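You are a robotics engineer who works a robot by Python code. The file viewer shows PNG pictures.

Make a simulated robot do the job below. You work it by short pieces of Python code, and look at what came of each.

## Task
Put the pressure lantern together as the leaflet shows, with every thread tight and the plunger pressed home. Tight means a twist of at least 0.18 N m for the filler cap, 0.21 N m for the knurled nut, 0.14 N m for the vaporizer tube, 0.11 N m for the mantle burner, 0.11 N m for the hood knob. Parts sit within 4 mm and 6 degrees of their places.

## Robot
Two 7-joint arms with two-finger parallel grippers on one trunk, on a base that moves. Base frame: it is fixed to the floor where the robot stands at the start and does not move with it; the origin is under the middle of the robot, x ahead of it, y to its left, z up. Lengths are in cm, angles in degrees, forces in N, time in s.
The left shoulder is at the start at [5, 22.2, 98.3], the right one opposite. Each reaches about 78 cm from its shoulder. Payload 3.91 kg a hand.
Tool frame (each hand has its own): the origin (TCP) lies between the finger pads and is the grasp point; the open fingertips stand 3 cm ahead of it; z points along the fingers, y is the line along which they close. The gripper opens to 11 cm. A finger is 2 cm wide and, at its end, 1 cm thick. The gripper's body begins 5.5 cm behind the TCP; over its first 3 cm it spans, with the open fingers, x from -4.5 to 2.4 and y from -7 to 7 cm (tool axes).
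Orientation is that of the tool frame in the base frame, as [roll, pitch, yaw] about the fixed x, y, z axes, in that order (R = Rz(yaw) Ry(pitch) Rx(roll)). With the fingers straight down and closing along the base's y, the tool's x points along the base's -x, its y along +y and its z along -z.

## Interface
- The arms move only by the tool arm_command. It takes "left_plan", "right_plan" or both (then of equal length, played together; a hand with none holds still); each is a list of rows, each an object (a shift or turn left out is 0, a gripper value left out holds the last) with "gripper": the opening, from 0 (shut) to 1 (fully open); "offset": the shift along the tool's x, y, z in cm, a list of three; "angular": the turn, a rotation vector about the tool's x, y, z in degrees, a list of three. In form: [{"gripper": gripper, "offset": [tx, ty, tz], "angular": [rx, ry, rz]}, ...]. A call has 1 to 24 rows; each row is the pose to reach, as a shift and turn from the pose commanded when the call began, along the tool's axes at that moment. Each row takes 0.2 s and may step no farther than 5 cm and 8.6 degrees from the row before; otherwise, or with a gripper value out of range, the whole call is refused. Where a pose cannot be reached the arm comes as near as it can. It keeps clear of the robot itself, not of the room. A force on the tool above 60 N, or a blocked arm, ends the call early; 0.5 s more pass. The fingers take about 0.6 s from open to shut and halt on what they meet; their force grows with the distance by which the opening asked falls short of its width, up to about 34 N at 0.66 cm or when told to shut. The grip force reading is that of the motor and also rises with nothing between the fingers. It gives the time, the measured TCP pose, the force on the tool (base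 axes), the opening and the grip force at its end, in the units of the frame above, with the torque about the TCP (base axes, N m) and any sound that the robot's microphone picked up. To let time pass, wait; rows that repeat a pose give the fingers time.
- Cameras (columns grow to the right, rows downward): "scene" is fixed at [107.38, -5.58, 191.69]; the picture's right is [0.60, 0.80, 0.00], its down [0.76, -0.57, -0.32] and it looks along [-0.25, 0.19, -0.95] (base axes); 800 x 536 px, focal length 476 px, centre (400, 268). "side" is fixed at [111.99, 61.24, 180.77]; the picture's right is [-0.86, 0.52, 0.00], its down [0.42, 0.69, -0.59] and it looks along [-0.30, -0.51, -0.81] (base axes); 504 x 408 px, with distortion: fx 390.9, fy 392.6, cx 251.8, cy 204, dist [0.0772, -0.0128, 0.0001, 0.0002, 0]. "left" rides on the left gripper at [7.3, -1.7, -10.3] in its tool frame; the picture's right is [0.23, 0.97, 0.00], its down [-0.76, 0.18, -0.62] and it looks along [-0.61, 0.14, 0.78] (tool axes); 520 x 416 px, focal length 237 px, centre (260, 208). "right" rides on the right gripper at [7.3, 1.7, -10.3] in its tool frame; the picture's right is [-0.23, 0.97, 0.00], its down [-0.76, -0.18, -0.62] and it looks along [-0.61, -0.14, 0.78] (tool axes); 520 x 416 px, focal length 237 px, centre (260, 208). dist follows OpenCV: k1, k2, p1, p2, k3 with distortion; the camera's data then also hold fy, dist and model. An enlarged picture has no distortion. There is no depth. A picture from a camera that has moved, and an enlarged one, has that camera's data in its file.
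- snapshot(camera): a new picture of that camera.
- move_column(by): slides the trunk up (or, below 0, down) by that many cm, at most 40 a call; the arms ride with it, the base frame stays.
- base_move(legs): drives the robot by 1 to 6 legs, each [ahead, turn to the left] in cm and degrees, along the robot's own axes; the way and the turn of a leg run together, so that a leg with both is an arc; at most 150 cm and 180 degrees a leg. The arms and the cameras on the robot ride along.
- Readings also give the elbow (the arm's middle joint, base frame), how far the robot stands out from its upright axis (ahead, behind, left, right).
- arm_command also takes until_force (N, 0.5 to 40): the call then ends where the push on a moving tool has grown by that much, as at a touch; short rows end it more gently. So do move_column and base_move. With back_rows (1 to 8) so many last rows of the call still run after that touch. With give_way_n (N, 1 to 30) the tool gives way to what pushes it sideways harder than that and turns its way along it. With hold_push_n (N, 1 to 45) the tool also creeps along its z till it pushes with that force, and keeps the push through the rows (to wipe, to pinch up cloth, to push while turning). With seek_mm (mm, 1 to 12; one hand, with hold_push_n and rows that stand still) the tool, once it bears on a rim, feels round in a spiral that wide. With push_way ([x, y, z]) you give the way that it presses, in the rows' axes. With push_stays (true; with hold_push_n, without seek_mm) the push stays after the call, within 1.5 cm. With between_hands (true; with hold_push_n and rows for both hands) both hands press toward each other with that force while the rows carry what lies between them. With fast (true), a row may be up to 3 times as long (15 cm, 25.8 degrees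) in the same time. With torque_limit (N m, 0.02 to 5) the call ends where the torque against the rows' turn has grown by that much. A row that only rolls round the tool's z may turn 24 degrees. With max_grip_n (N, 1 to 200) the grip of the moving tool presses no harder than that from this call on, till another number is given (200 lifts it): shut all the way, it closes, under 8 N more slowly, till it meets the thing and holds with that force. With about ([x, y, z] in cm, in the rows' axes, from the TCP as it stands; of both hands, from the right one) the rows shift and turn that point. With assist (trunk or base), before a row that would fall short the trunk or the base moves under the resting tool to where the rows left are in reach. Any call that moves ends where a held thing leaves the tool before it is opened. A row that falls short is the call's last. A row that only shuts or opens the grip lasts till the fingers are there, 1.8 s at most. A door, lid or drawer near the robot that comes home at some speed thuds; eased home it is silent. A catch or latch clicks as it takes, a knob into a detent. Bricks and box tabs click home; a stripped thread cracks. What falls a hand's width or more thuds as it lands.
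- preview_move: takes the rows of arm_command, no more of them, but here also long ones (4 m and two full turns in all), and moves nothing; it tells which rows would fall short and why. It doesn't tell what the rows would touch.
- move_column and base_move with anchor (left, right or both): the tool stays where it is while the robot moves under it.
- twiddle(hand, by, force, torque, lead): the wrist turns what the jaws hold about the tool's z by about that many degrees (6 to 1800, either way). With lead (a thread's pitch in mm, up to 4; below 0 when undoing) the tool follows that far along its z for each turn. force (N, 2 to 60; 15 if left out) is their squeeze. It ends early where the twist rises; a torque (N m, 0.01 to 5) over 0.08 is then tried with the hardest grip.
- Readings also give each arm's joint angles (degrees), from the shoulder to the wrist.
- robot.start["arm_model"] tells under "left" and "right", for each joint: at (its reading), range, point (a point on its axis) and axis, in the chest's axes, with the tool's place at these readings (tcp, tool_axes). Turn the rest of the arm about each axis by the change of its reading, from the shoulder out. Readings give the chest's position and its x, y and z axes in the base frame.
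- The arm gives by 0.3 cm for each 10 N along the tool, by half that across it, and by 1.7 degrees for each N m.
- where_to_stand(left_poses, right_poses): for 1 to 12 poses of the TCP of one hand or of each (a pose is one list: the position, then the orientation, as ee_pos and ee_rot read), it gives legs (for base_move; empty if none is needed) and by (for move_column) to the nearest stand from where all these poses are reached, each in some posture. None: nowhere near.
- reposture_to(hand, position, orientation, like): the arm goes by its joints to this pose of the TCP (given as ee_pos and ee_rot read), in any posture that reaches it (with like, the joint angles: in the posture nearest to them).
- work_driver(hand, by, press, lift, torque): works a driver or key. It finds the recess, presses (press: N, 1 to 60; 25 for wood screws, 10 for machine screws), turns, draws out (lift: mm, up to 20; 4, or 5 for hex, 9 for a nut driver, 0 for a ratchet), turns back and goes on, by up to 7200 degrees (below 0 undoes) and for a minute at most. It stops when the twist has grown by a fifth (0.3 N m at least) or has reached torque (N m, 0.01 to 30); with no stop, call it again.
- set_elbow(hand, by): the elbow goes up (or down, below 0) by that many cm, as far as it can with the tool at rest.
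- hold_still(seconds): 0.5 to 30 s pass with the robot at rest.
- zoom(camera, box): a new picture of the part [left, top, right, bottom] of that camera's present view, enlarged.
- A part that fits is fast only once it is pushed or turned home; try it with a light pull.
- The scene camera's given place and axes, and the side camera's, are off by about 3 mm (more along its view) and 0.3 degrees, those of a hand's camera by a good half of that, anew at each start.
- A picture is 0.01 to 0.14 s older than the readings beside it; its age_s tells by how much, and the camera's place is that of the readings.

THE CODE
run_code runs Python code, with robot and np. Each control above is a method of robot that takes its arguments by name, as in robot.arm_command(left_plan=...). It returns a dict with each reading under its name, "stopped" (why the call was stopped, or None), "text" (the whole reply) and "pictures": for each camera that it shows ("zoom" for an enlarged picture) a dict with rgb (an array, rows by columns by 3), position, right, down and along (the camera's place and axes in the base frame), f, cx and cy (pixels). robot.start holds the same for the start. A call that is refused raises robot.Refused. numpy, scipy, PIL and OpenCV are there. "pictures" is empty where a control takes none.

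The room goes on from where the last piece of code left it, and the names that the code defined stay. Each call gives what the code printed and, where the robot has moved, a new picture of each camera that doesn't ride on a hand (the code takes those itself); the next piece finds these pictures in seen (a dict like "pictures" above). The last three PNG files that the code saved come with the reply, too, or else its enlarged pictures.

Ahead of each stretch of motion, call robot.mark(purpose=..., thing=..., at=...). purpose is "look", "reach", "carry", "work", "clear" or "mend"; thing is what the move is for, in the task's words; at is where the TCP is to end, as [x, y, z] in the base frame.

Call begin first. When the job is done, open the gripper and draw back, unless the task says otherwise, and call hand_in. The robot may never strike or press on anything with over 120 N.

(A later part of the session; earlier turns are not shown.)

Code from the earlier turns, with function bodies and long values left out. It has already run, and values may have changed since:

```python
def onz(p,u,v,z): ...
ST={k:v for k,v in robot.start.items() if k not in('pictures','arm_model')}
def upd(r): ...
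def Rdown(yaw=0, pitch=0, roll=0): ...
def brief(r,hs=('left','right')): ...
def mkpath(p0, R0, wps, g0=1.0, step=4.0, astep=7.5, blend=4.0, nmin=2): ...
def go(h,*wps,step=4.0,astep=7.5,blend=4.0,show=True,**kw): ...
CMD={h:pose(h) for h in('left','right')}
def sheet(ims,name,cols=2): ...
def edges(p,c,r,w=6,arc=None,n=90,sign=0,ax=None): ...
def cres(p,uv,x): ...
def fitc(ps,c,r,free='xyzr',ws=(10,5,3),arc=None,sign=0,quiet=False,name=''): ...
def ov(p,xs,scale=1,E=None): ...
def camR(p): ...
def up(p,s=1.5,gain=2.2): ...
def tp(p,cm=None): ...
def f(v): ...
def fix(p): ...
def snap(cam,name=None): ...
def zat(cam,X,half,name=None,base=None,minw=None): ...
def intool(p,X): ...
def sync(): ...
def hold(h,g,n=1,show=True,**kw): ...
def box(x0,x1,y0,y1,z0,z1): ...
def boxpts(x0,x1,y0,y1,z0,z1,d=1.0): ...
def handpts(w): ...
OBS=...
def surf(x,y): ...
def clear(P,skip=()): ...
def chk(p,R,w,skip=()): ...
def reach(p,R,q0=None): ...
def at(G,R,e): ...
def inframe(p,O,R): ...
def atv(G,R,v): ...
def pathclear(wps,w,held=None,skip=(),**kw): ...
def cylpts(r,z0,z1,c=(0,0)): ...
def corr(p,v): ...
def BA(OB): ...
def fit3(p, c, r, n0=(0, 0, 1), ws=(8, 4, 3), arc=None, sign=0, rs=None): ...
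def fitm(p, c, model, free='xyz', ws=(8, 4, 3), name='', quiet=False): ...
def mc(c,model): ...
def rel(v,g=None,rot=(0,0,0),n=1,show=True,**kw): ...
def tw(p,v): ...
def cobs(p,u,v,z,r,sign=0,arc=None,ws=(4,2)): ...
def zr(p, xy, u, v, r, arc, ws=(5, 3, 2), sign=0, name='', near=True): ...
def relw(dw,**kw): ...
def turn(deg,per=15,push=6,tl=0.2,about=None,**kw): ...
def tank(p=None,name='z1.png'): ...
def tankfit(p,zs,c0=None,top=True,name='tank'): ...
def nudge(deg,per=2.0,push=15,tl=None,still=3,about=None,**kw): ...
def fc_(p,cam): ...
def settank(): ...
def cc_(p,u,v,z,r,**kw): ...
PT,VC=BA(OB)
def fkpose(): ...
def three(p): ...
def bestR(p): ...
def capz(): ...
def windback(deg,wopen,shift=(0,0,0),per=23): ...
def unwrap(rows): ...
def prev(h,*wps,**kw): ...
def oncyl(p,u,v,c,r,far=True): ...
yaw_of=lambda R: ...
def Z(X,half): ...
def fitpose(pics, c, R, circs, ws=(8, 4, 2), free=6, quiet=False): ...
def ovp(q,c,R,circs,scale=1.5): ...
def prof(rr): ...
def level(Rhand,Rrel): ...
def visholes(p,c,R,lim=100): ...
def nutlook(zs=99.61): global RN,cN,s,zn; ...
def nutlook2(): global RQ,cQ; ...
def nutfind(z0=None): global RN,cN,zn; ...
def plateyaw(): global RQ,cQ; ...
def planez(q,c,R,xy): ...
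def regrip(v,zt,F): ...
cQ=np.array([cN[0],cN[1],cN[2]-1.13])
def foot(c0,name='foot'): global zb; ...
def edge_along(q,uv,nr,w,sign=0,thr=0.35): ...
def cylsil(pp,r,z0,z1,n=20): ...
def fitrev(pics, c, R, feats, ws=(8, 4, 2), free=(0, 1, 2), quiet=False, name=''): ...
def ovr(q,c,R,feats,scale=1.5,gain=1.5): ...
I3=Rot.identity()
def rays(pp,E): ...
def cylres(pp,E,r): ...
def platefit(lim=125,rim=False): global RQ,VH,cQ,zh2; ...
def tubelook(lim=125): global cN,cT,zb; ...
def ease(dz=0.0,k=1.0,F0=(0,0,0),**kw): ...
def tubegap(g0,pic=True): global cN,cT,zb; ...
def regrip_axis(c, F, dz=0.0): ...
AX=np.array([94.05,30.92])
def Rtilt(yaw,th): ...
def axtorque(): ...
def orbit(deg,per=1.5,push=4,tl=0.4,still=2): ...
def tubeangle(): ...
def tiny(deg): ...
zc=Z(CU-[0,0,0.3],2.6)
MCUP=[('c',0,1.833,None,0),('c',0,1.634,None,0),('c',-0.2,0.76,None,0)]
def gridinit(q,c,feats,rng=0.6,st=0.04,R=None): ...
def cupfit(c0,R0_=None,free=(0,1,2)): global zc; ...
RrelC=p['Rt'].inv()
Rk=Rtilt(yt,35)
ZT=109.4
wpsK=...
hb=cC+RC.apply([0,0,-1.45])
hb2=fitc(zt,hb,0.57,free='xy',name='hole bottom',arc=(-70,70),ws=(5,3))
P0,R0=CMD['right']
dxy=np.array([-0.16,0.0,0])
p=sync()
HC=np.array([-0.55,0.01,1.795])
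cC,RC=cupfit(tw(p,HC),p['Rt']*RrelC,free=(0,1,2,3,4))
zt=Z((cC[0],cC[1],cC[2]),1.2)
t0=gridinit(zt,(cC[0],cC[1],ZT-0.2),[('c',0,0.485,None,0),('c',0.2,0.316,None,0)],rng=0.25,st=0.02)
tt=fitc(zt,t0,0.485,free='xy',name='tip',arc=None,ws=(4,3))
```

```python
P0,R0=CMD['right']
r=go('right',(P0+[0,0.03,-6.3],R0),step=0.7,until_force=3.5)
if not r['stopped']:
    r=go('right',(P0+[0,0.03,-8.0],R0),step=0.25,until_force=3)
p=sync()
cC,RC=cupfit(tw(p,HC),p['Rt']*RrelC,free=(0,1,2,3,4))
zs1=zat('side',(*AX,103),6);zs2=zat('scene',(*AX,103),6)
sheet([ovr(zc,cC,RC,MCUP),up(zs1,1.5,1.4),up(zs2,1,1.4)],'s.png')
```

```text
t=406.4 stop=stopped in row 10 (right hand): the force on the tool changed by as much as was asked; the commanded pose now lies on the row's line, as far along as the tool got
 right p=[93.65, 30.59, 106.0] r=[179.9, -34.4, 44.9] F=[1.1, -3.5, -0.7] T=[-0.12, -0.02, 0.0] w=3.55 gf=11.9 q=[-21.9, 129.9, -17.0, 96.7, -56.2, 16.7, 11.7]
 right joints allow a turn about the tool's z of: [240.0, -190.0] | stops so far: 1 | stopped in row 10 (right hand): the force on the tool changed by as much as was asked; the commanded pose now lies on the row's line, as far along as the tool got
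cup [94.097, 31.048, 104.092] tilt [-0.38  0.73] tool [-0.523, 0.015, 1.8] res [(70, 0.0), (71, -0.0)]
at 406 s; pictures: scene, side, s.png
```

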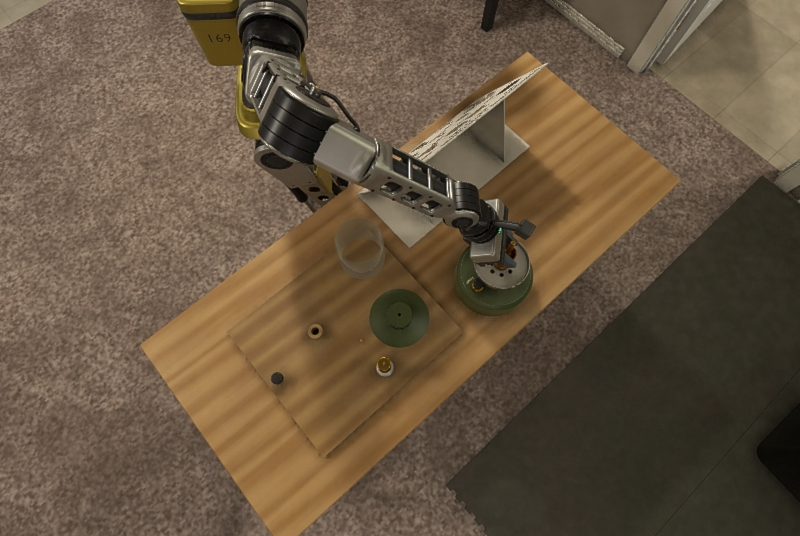

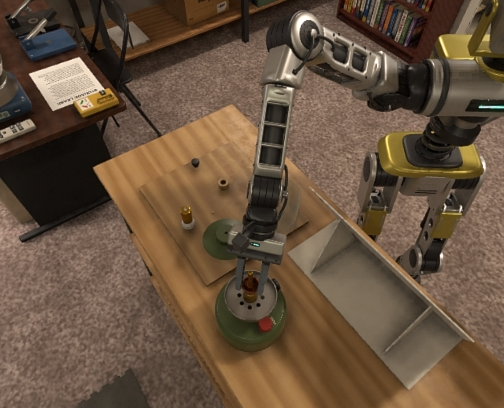

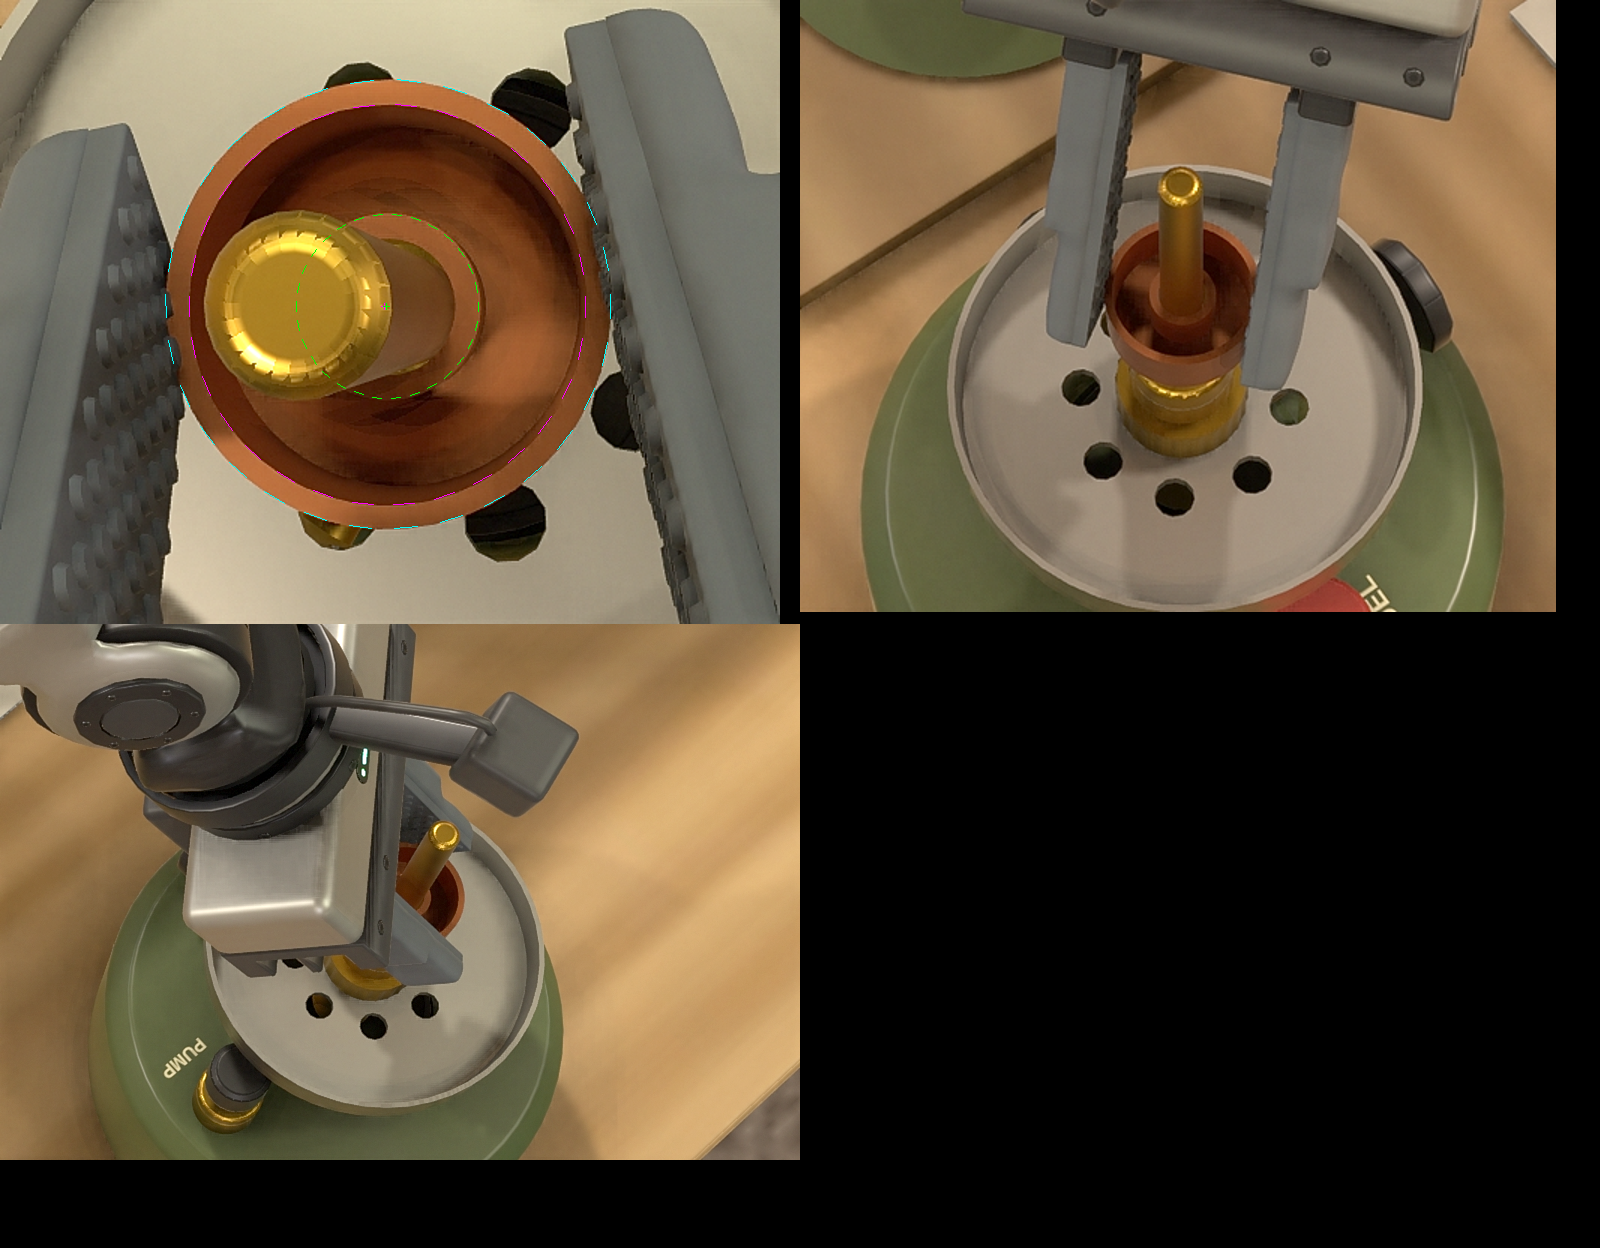

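```python
P0,R0=CMD['right']
dxy=np.array([0.04,-0.13,0])
r=go('right',(P0+dxy+[0,0,-0.3],R0),(P0+dxy+[0,0,-2.7],R0),step=0.3,blend=0.05,until_force=4.5)
p=sync()
cC,RC=cupfit(tw(p,HC),p['Rt']*RrelC,free=(0,1,2,3,4))
zs1=zat('side',(*AX,102),5);zs2=zat('scene',(*AX,102),6)
sheet([ovr(zc,cC,RC,MCUP),up(zs1,1.5,1.4),up(zs2,1,1.4)],'s.png')
```

```text
t=409.1 stop=stopped in row 11 (right hand): the force on the tool changed by as much as was asked; the commanded pose now lies on the row's line, as far along as the tool got
 right p=[93.67, 30.36, 103.96] r=[180.0, -34.7, 44.8] F=[0.1, -0.3, 1.5] T=[0.07, 0.01, -0.03] w=3.55 gf=13.2 q=[-25.4, 129.5, -17.0, 96.6, -56.9, 13.1, 12.5]
 right joints allow a turn about the tool's z of: [260.0, -200.0] | stops so far: 1 | stopped in row 11 (right hand): the force on the tool changed by as much as was asked; the commanded pose now lies on the row's line, as far along as the tool got
cup [94.113, 30.862, 102.124] tilt [-0.05  0.96] tool [-0.52, 0.012, 1.793] res [(64, 0.001), (62, -0.001)]
at 409 s; pictures: scene, side, s.png
```

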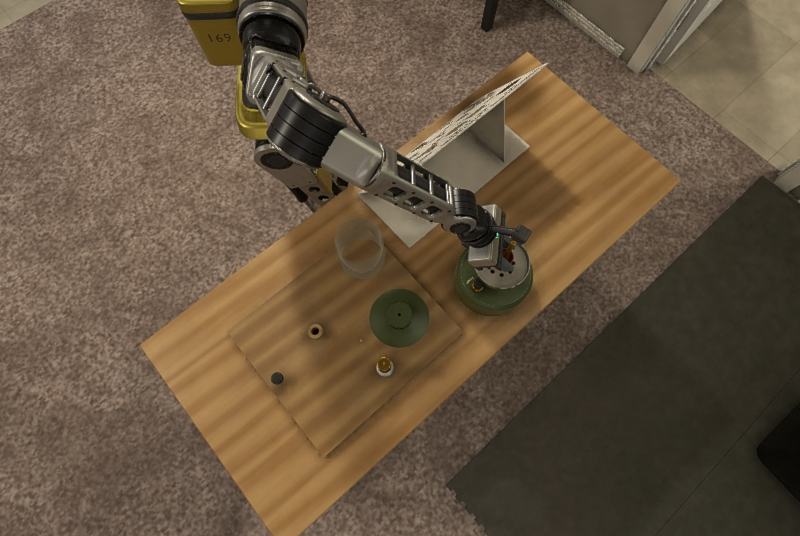

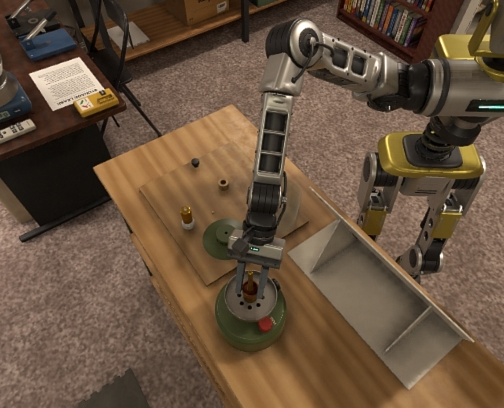

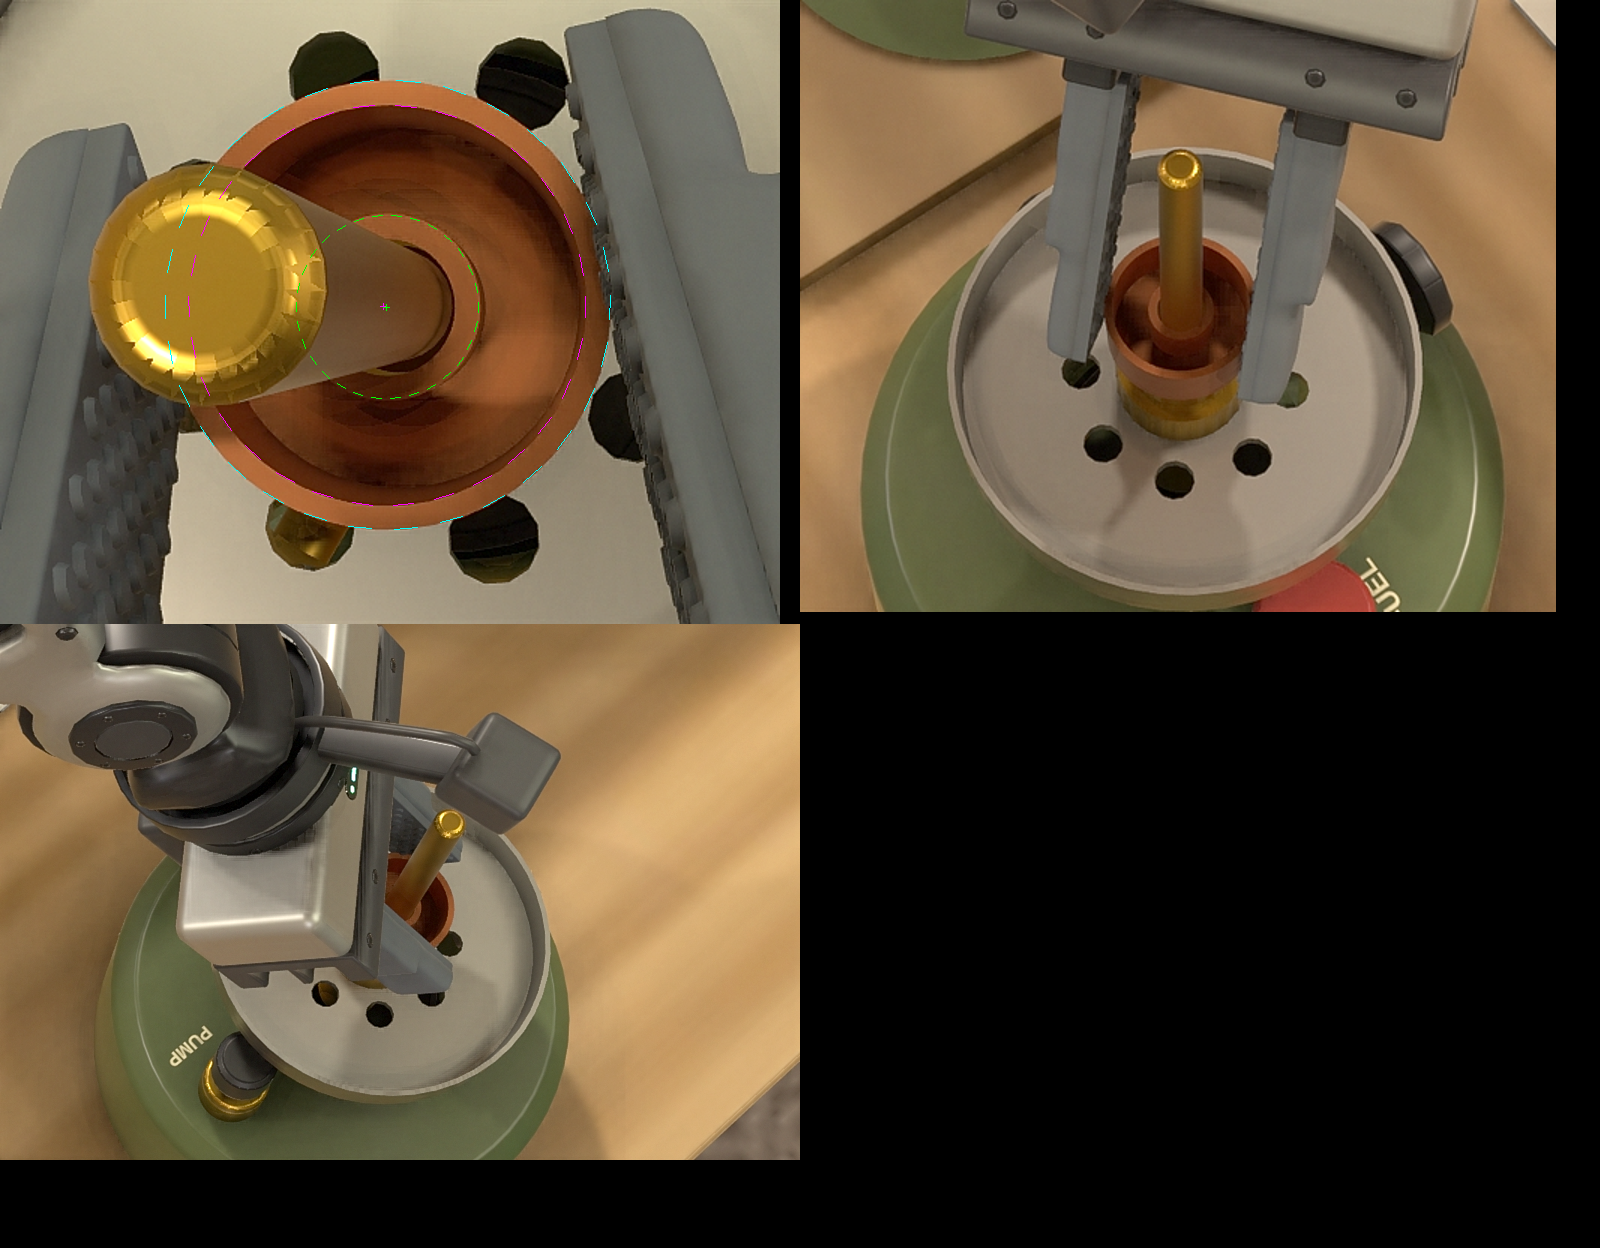

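```python
platefit(180);print('cup top above plate floor',cC[2]-cQ[2],'expected',1.14+0.14+1.53+1.46)
OBS['cupon']=(AX[0],AX[1],1.85,102.0)
BU=PT['stud'].copy()
Rb=Rdown(-40)
P0,R0=CMD['right']
wpsB=[(P0+R0.apply([0,0,-3]),R0,0.44),(P0+R0.apply([0,0,-7.0])+[0,-0.5,-0.5],Rtilt(-132,33),0.44),((92,12,106),Rtilt(-80,14),0.42),((BU[0],BU[1],102.5),Rtilt(-44,1),0.4),((BU[0],BU[1],99),Rb,0.4)]
print(prev('right',*wpsB,blend=2.5))
print(min((chk(P_,R_,g_*11,skip=('plate','collar','stem','nutp','footon','cupon'))[0] for P_,R_,g_ in mkpath(P0,R0,wpsB,0.44,blend=2.5))))
```

```text
centre [94.055, 30.962, 97.688] normal deg [0.21 0.18] med 0.0064 p80 0.0167 [25, 24, 18, 23, 23, 26, 21, 10]
plate yaw 8.2
cup top above plate floor 4.436129562863584 expected 4.27
17 rows: every row is in reach
True
(np.float64(1.4109655661096685), 'burner')
at 409 s; pictures: scene, side, 822_zoom.png
```

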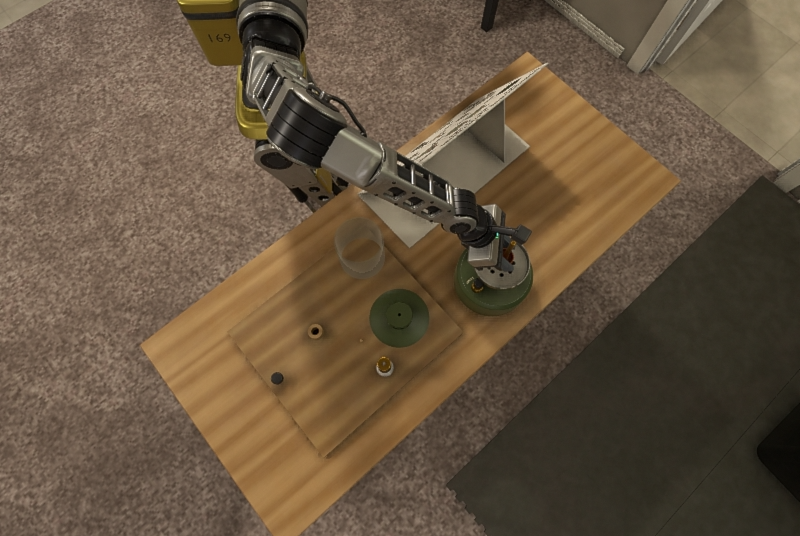

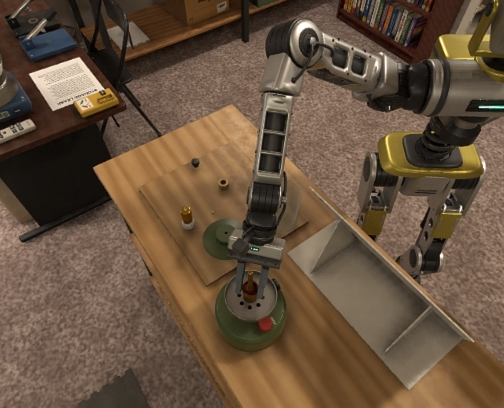

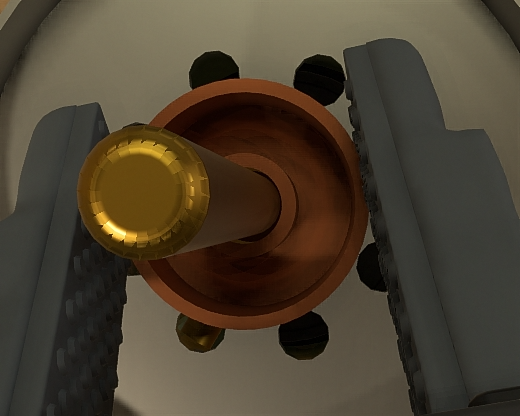

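```python
robot.mark(purpose='clear',thing='preheat cup',at=[float(v) for v in P0+R0.apply([0,0,-7.0])])
hold('right',0.44,show=False)
p=sync()
cC,RC=cupfit(cC,None,free=(0,1,2));platefit(180);print('cup top above plate floor',cC[2]-cQ[2])
P0,R0=CMD['right']
robot.mark(purpose='reach',thing='mantle burner',at=[float(BU[0]),float(BU[1]),94.6])
go('right',*wpsB,blend=2.5)
print(ST['right_elbow'])
p=sync()
zw=Z((BU[0],BU[1],90.5),4.5);zt=Z((BU[0],BU[1],93.9),1.8)
sheet([up(p,1.5,1.5),up(zw,1.5,1.5),up(zt,1.5,1.5),up(zat('side',(*AX,102),6),1.5,1.3)],'s.png')
```

```text
cup [94.086, 30.863, 102.168] tilt [0. 0.] tool [-0.465, -0.031, 1.745] res [(63, 0.0), (59, -0.0)]
centre [94.027, 30.978, 97.725] normal deg [ 0.36 -0.3 ] med 0.0063 p80 0.0131 [25, 24, 19, 21, 24, 26, 30, 30]
plate yaw 8.3
cup top above plate floor 4.442503216275483
t=413.9 stop=None
 right p=[95.77, -0.7, 99.26] r=[179.9, 0.1, 140.2] F=[0.3, -0.3, 0.0] T=[0.01, -0.02, -0.02] w=4.42 gf=0.1 q=[22.9, 105.0, -57.3, 63.2, -60.7, 68.0, -126.8]
 right joints allow a turn about the tool's z of: [350.0, -40.0] | stops so far: 1
[68.96, -5.09, 128.24]
at 414 s; pictures: scene, side, s.png
```

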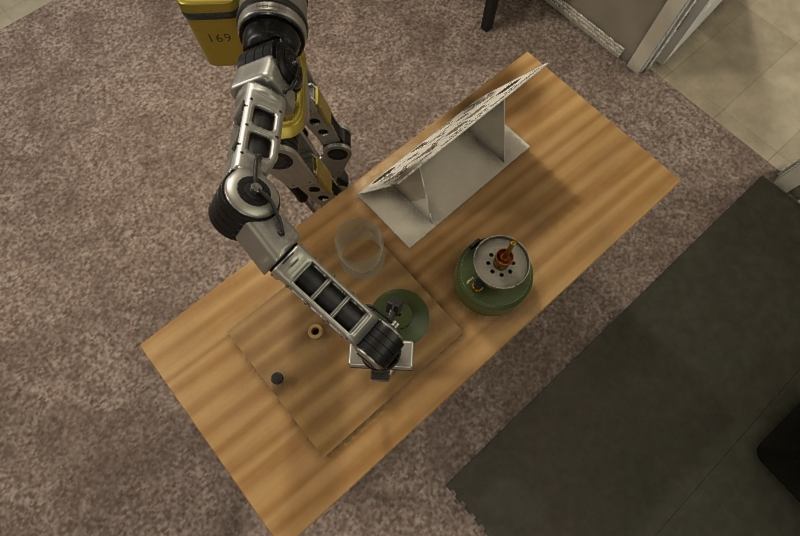

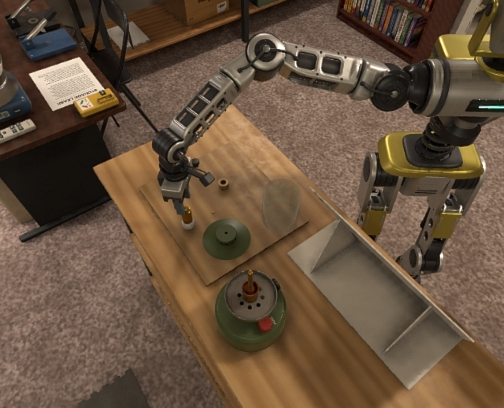

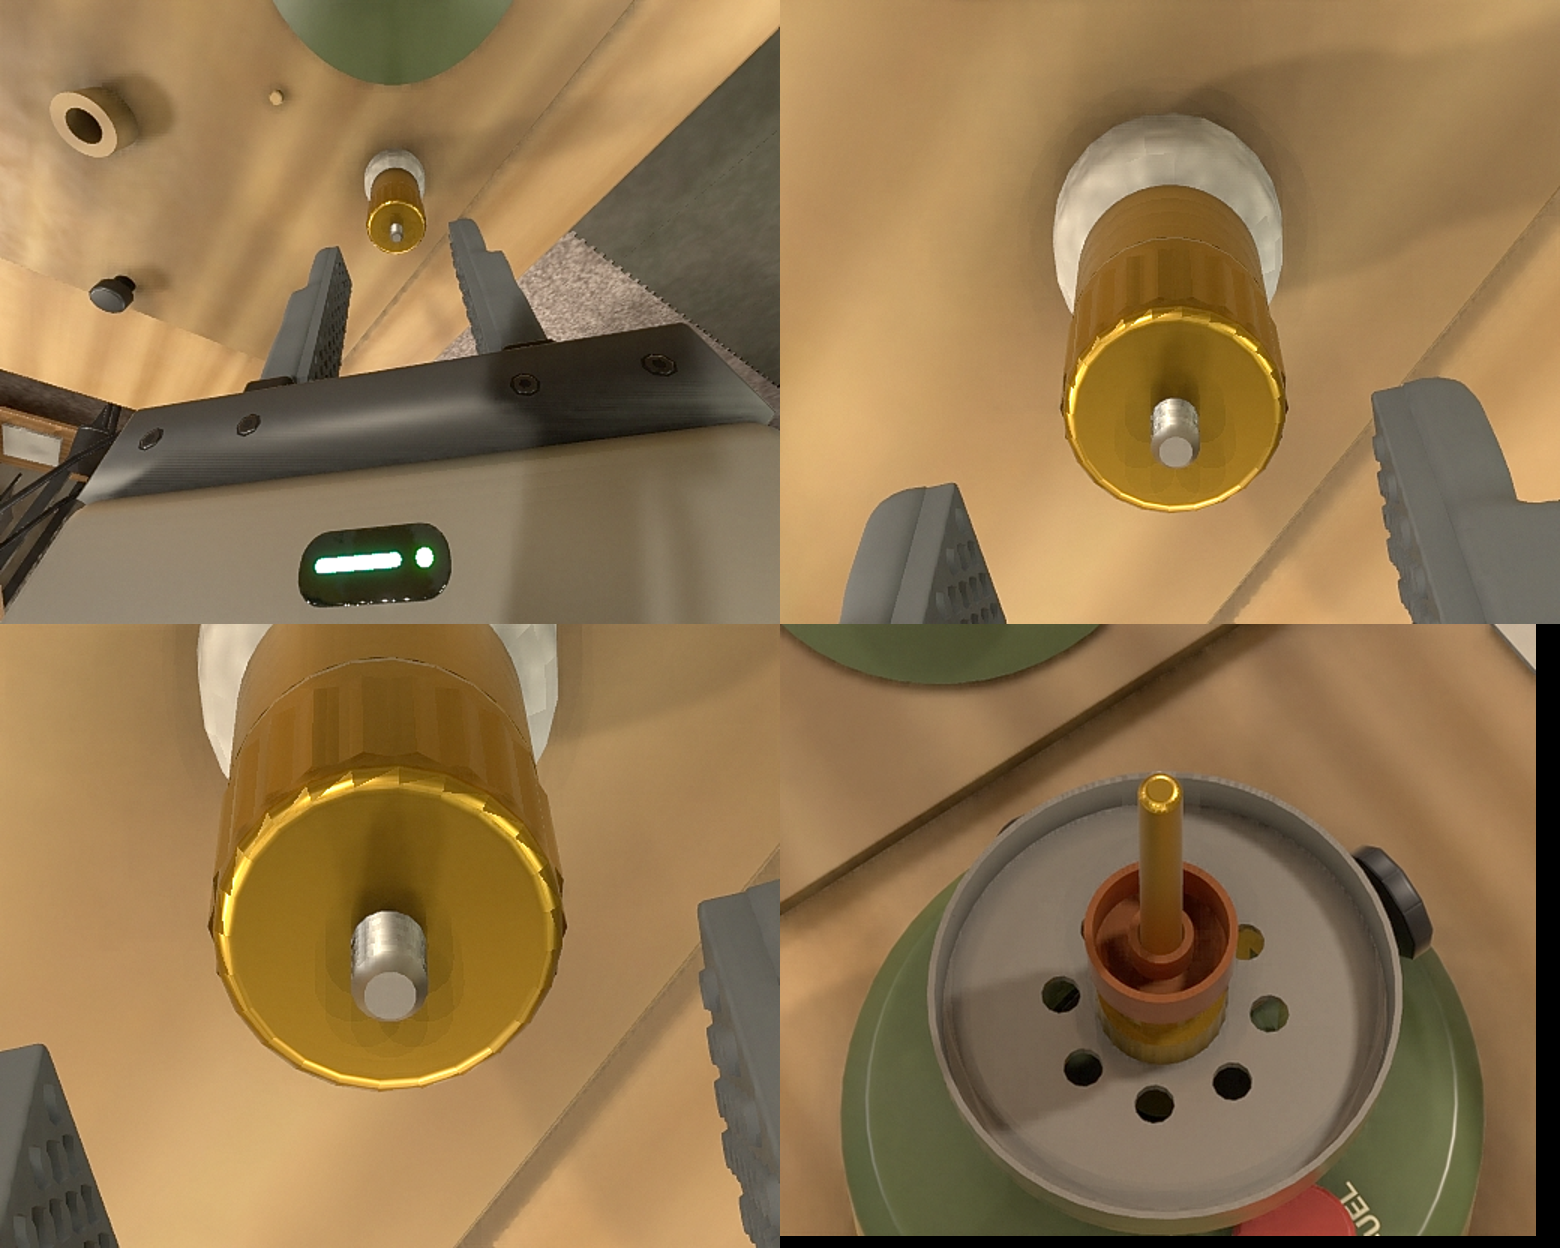

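```python
s0=onz(zt,390/1.5,(997-624)/1.5,94.78)
sb=fitc(zt,s0,0.2,free='xyr',name='stud flat',ws=(5,3))
f1=fitc(zt,(sb[0],sb[1],93.85),1.3,free='zr',name='brass flat edge',ws=(14,8,4,2),sign=1)
f2=fitc(zt,(sb[0],sb[1],93.75),1.45,free='zr',name='brass far outline',arc=(100,260),ws=(10,5,3))
se=zr(zw,sb[:2],(1168-780)/1.5,238/1.5,1.43,(-60,60),name='seam',near=False)
bb=zr(zw,sb[:2],(1168-780)/1.5,184/1.5,1.43,(-70,70),name='brass bottom',near=False)
mt=zr(zw,sb[:2],(1168-780)/1.5,114/1.5,1.9,(-70,70),name='mantle outline',near=False)
sheet([ov(zw,[sb,f1,f2,se,bb,mt],1.5),ov(zt,[sb,f1,f2,se],1.5)],'s.png')
print(intool(p,sb))
```

```text
stud flat x 95.808 y -0.712 z 94.780 r 0.202 n [90] med 0.002
brass flat edge x 95.808 y -0.712 z 93.819 r 1.264 n [90] med 0.006
brass far outline x 95.808 y -0.712 z 93.573 r 1.449 n [40] med 0.011
seam x 95.808 y -0.712 z 91.598 r 1.461 n [30] med 0.005
brass bottom x 95.808 y -0.712 z 89.038 r 1.409 n [35] med 0.010
mantle outline x 95.808 y -0.712 z 87.083 r 1.896 n [35] med 0.011
[0.04 0.01 4.49]
at 414 s; pictures: s.png
```

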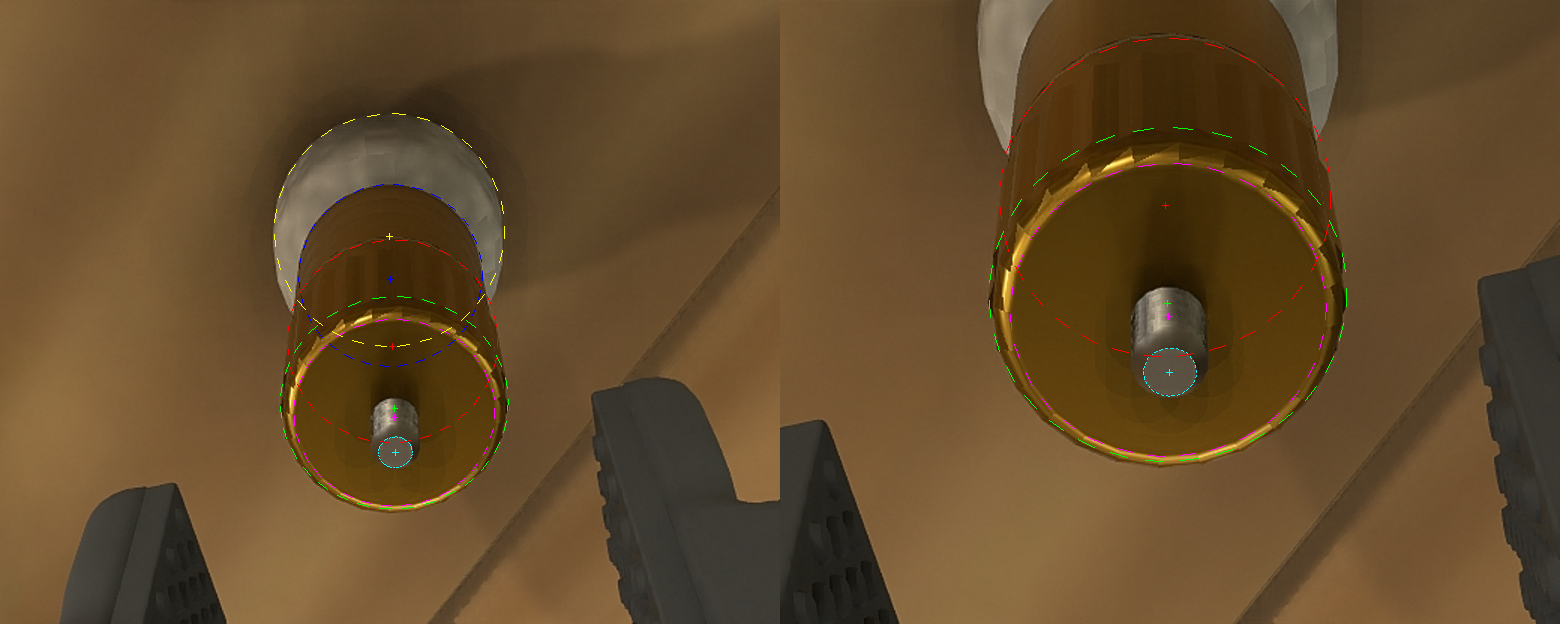

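```python
upd(robot.set_elbow(hand='right',by=-9));print(ST['right_elbow'],ST['right_joint angles'])
p=sync()
MB=[('c',0,0.202,None,0),('c',-0.96,1.264,None,1),('c',-3.18,1.461,(-45,45),0),('c',-5.74,1.409,(-60,60),0),('c',-7.70,1.896,(-70,70),0)]
def burnerfit(c0,R0_=None,free=(0,1,2),rng=0.5,feats=None):
    global zw,zt
    feats=feats or MB
    zt=Z(np.array(c0[:3])-[0,0,0.7],1.8);zw=Z(np.array(c0[:3])-[0,0,4],4.6)
    c_=gridinit(zt,c0,MB[:1]*3+[('c',-0.96,1.33,[(-50,50),(130,230)],0)],rng=rng,st=0.03,R=R0_)
    c_=fitc(zt,c_,0.202,free='xy',ws=(6,3),quiet=True)[:3]
    return fitrev([zt,zw],c_,R0_ or I3,feats,ws=(5,3,2),free=free,name='burner')
cB,RB=burnerfit(sb)
go('right',((cB[0],cB[1],97),Rb,0.38),((cB[0],cB[1],cB[2]-0.65),Rb,0.37),step=1.2,blend=0.3,until_force=2.5)
p=sync()
cB,RB=burnerfit(cB,feats=[MB[0],('c',-0.96,1.264,[(-60,60),(130,230)],1)]+MB[2:])
sheet([ovr(zw,cB,RB,MB),ovr(zt,cB,RB,MB)],'s.png')
```

```text
[67.94, -7.59, 119.88] [108.3, 102.3, -109.2, 63.3, -93.0, 87.0, -122.3]
burner [95.808, -0.729, 94.759] tilt [0. 0.] tool [0.03, 0.046, 4.5] res [(71, -0.0), (71, 0.0), (18, 0.006), (2, -0.001), (71, -0.001), (71, -0.004), (18, -0.004), (24, -0.001), (28, 0.004)]
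t=419.0 stop=None
 right p=[95.82, -0.62, 93.94] r=[-179.8, 0.2, 140.1] F=[-0.2, 0.5, -0.6] T=[-0.02, 0.04, -0.01] w=4.17 gf=0.1 q=[112.0, 100.1, -125.7, 60.0, -86.5, 75.9, -123.4]
 right joints allow a turn about the tool's z of: [290.0, -40.0] | stops so far: 1
burner [95.755, -0.627, 94.641] tilt [0. 0.] tool [0.05, -0.088, -0.918] res [(71, -0.002), (42, 0.004), (71, -0.001), (44, -0.008), (18, 0.023), (24, -0.004), (28, 0.005)]
at 419 s; pictures: scene, side, s.png
```

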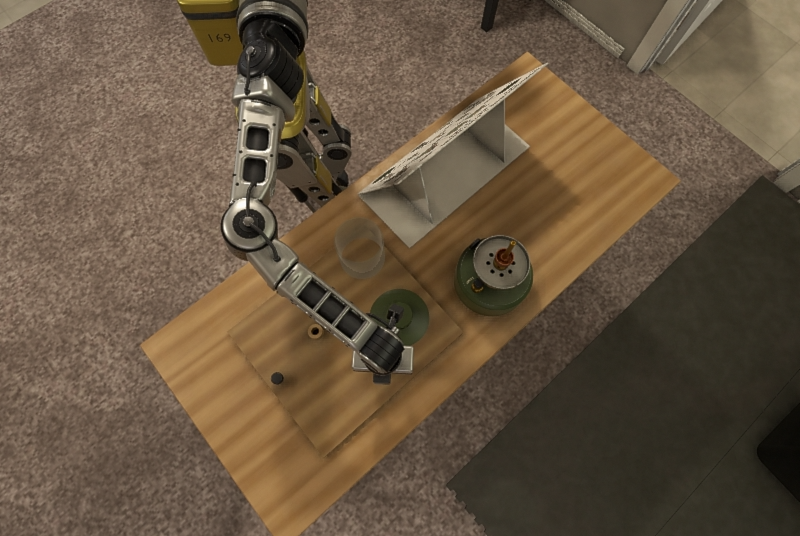

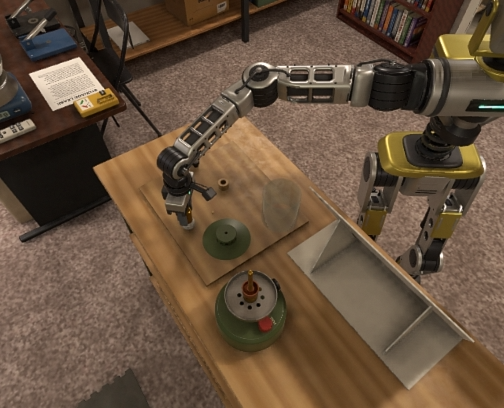

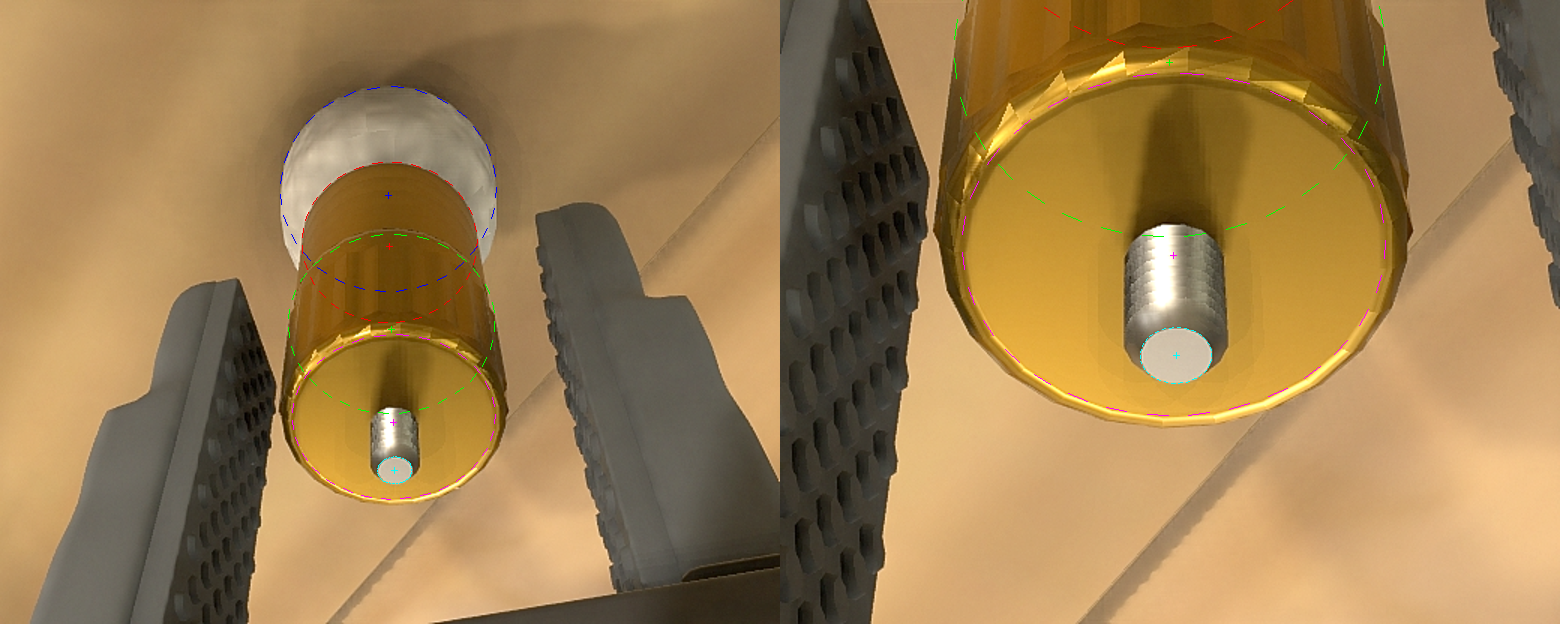

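```python
r=regrip(np.array([0.03,-0.07,0]),0,15);brief(r,('right',))
p=sync()
MBg=[MB[0],('c',-0.96,1.264,[(-50,50),(140,220)],1),('c',-5.74,1.409,(-60,60),0),('c',-7.70,1.896,(-70,70),0)]
cB,RB=burnerfit(cB,feats=MBg)
HB=intool(p,cB);RrelB=p['Rt'].inv()
robot.mark(purpose='carry',thing='mantle burner',at=[float(AX[0]),float(AX[1]),113.0])
P0,R0=CMD['right']
del OBS['burner']
Ry=Rdown(30)
HBb=HB+RrelB.apply([0,0,-8.88]);print(HBb)
wpsU=[(P0+[0,0,8],R0),((95.3,5,110),Rdown(-22)),(atv((AX[0]+0.1,AX[1]-7,111.6),Ry,HBb),Rdown(20)),(atv((*AX,111.4),Ry,HBb),Ry),(atv((*AX,110.3),Ry,HBb),Ry)]
heldB=HB+RrelB.apply(cylpts(1.95,-8.9,-5))
print(prev('right',*wpsU,blend=2.5),pathclear(wpsU,2.85,held=heldB,blend=2.5))
go('right',(P0+[0,0,4.5],R0),step=1.0,until_force=5)
```

```text
t=420.2 stop=None
 right p=[95.75, -0.62, 94.01] r=[-179.9, 0.2, 140.1] F=[-0.2, 0.4, 0.3] T=[-0.01, 0.01, 0.01] w=2.8 gf=14.0 q=[111.9, 100.5, -125.0, 60.6, -86.9, 76.3, -123.2]
 right joints allow a turn about the tool's z of: [290.0, -50.0] | stops so far: 1
burner [95.818, -0.607, 94.711] tilt [0. 0.] tool [-0.064, 0.002, -0.81] res [(71, -0.003), (35, 0.008), (71, -0.0), (36, -0.005), (24, -0.003), (28, 0.006)]
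[-0.04  0.01  8.07]
14 rows: every row is in reach
True (1.7, 'tubeon', array([ 94. ,  30.9, 118.4]))
t=422.5 stop=None
 right p=[95.86, -0.47, 98.6] r=[-179.9, 0.2, 140.2] F=[0.3, -0.2, -1.0] T=[0.01, 0.02, -0.03] w=2.8 gf=14.2 q=[111.3, 102.0, -113.6, 62.7, -92.8, 85.6, -122.4]
 right joints allow a turn about the tool's z of: [290.0, -50.0] | stops so far: 1
at 423 s; pictures: scene, side, 846_zoom.png, 847_zoom.png
```

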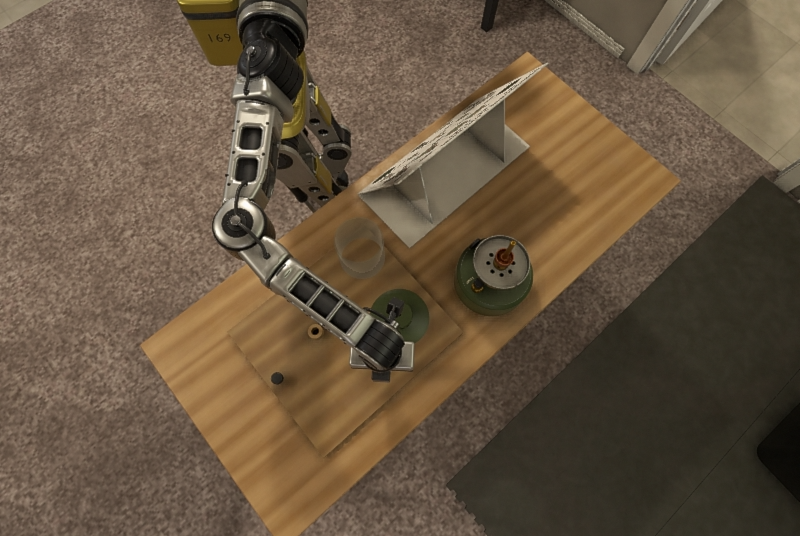

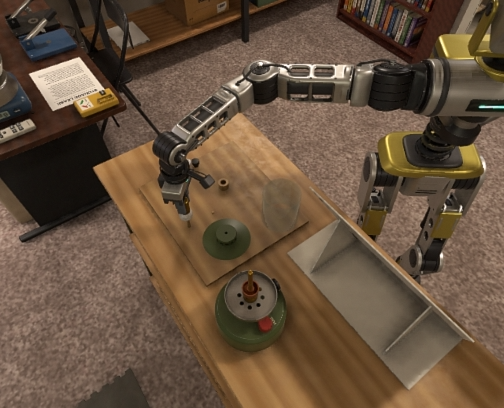

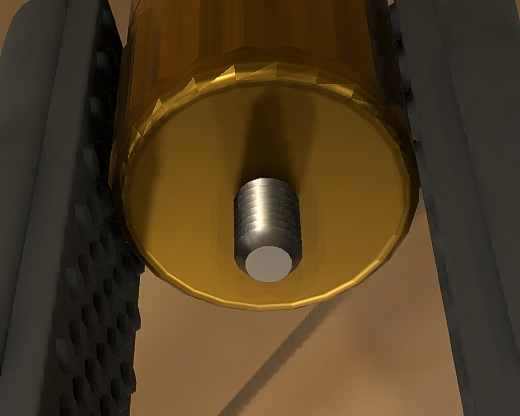

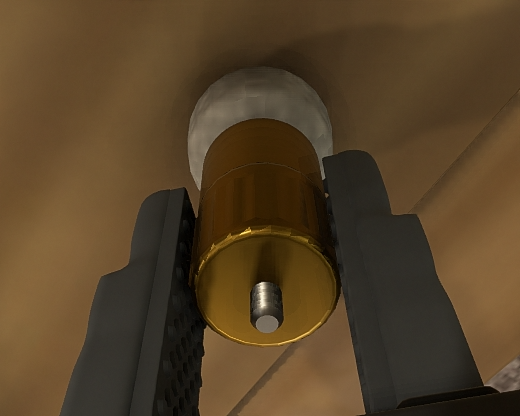

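```python
wpsU[0]=(P0+[0,0,9.5],R0)
go('right',*wpsU,blend=2.5)
print(ST['right_elbow'],ST['chest position'])
p=sync()
cB,RB=burnerfit(tw(p,HB),p['Rt']*RrelB,feats=MBg,free=(0,1,2,3,4))
zq=Z((*AX,104),5)
zs1=zat('side',(*AX,109),5);zs2=zat('scene',(*AX,109),5)
sheet([ovr(zw,cB,RB,MB),ov(zq,[[*AX,102.1,1.833],[*AX,ZT,0.316],[*AX,105,0.49]],1.5),up(zs1,1.5,1.4),up(zs2,1,1.4)],'s.png')
```

```text
t=425.5 stop=None
 right p=[94.08, 30.61, 118.68] r=[179.8, 0.0, -150.2] F=[0.4, -0.3, -1.5] T=[0.03, 0.02, 0.0] w=2.8 gf=14.1 q=[111.9, 59.9, -93.1, 53.2, -90.7, 109.2, -160.8]
 right joints allow a turn about the tool's z of: [330.0, -10.0] | stops so far: 1
[74.47, 11.23, 128.37] [24.26, 20.46, 122.09]
burner [94.191, 30.592, 119.541] tilt [0.31 0.16] tool [-0.089, -0.002, -0.777] res [(71, -0.002), (29, -0.004), (71, -0.001), (21, 0.018), (24, -0.006), (28, 0.007)]
at 426 s; pictures: scene, side, s.png
```

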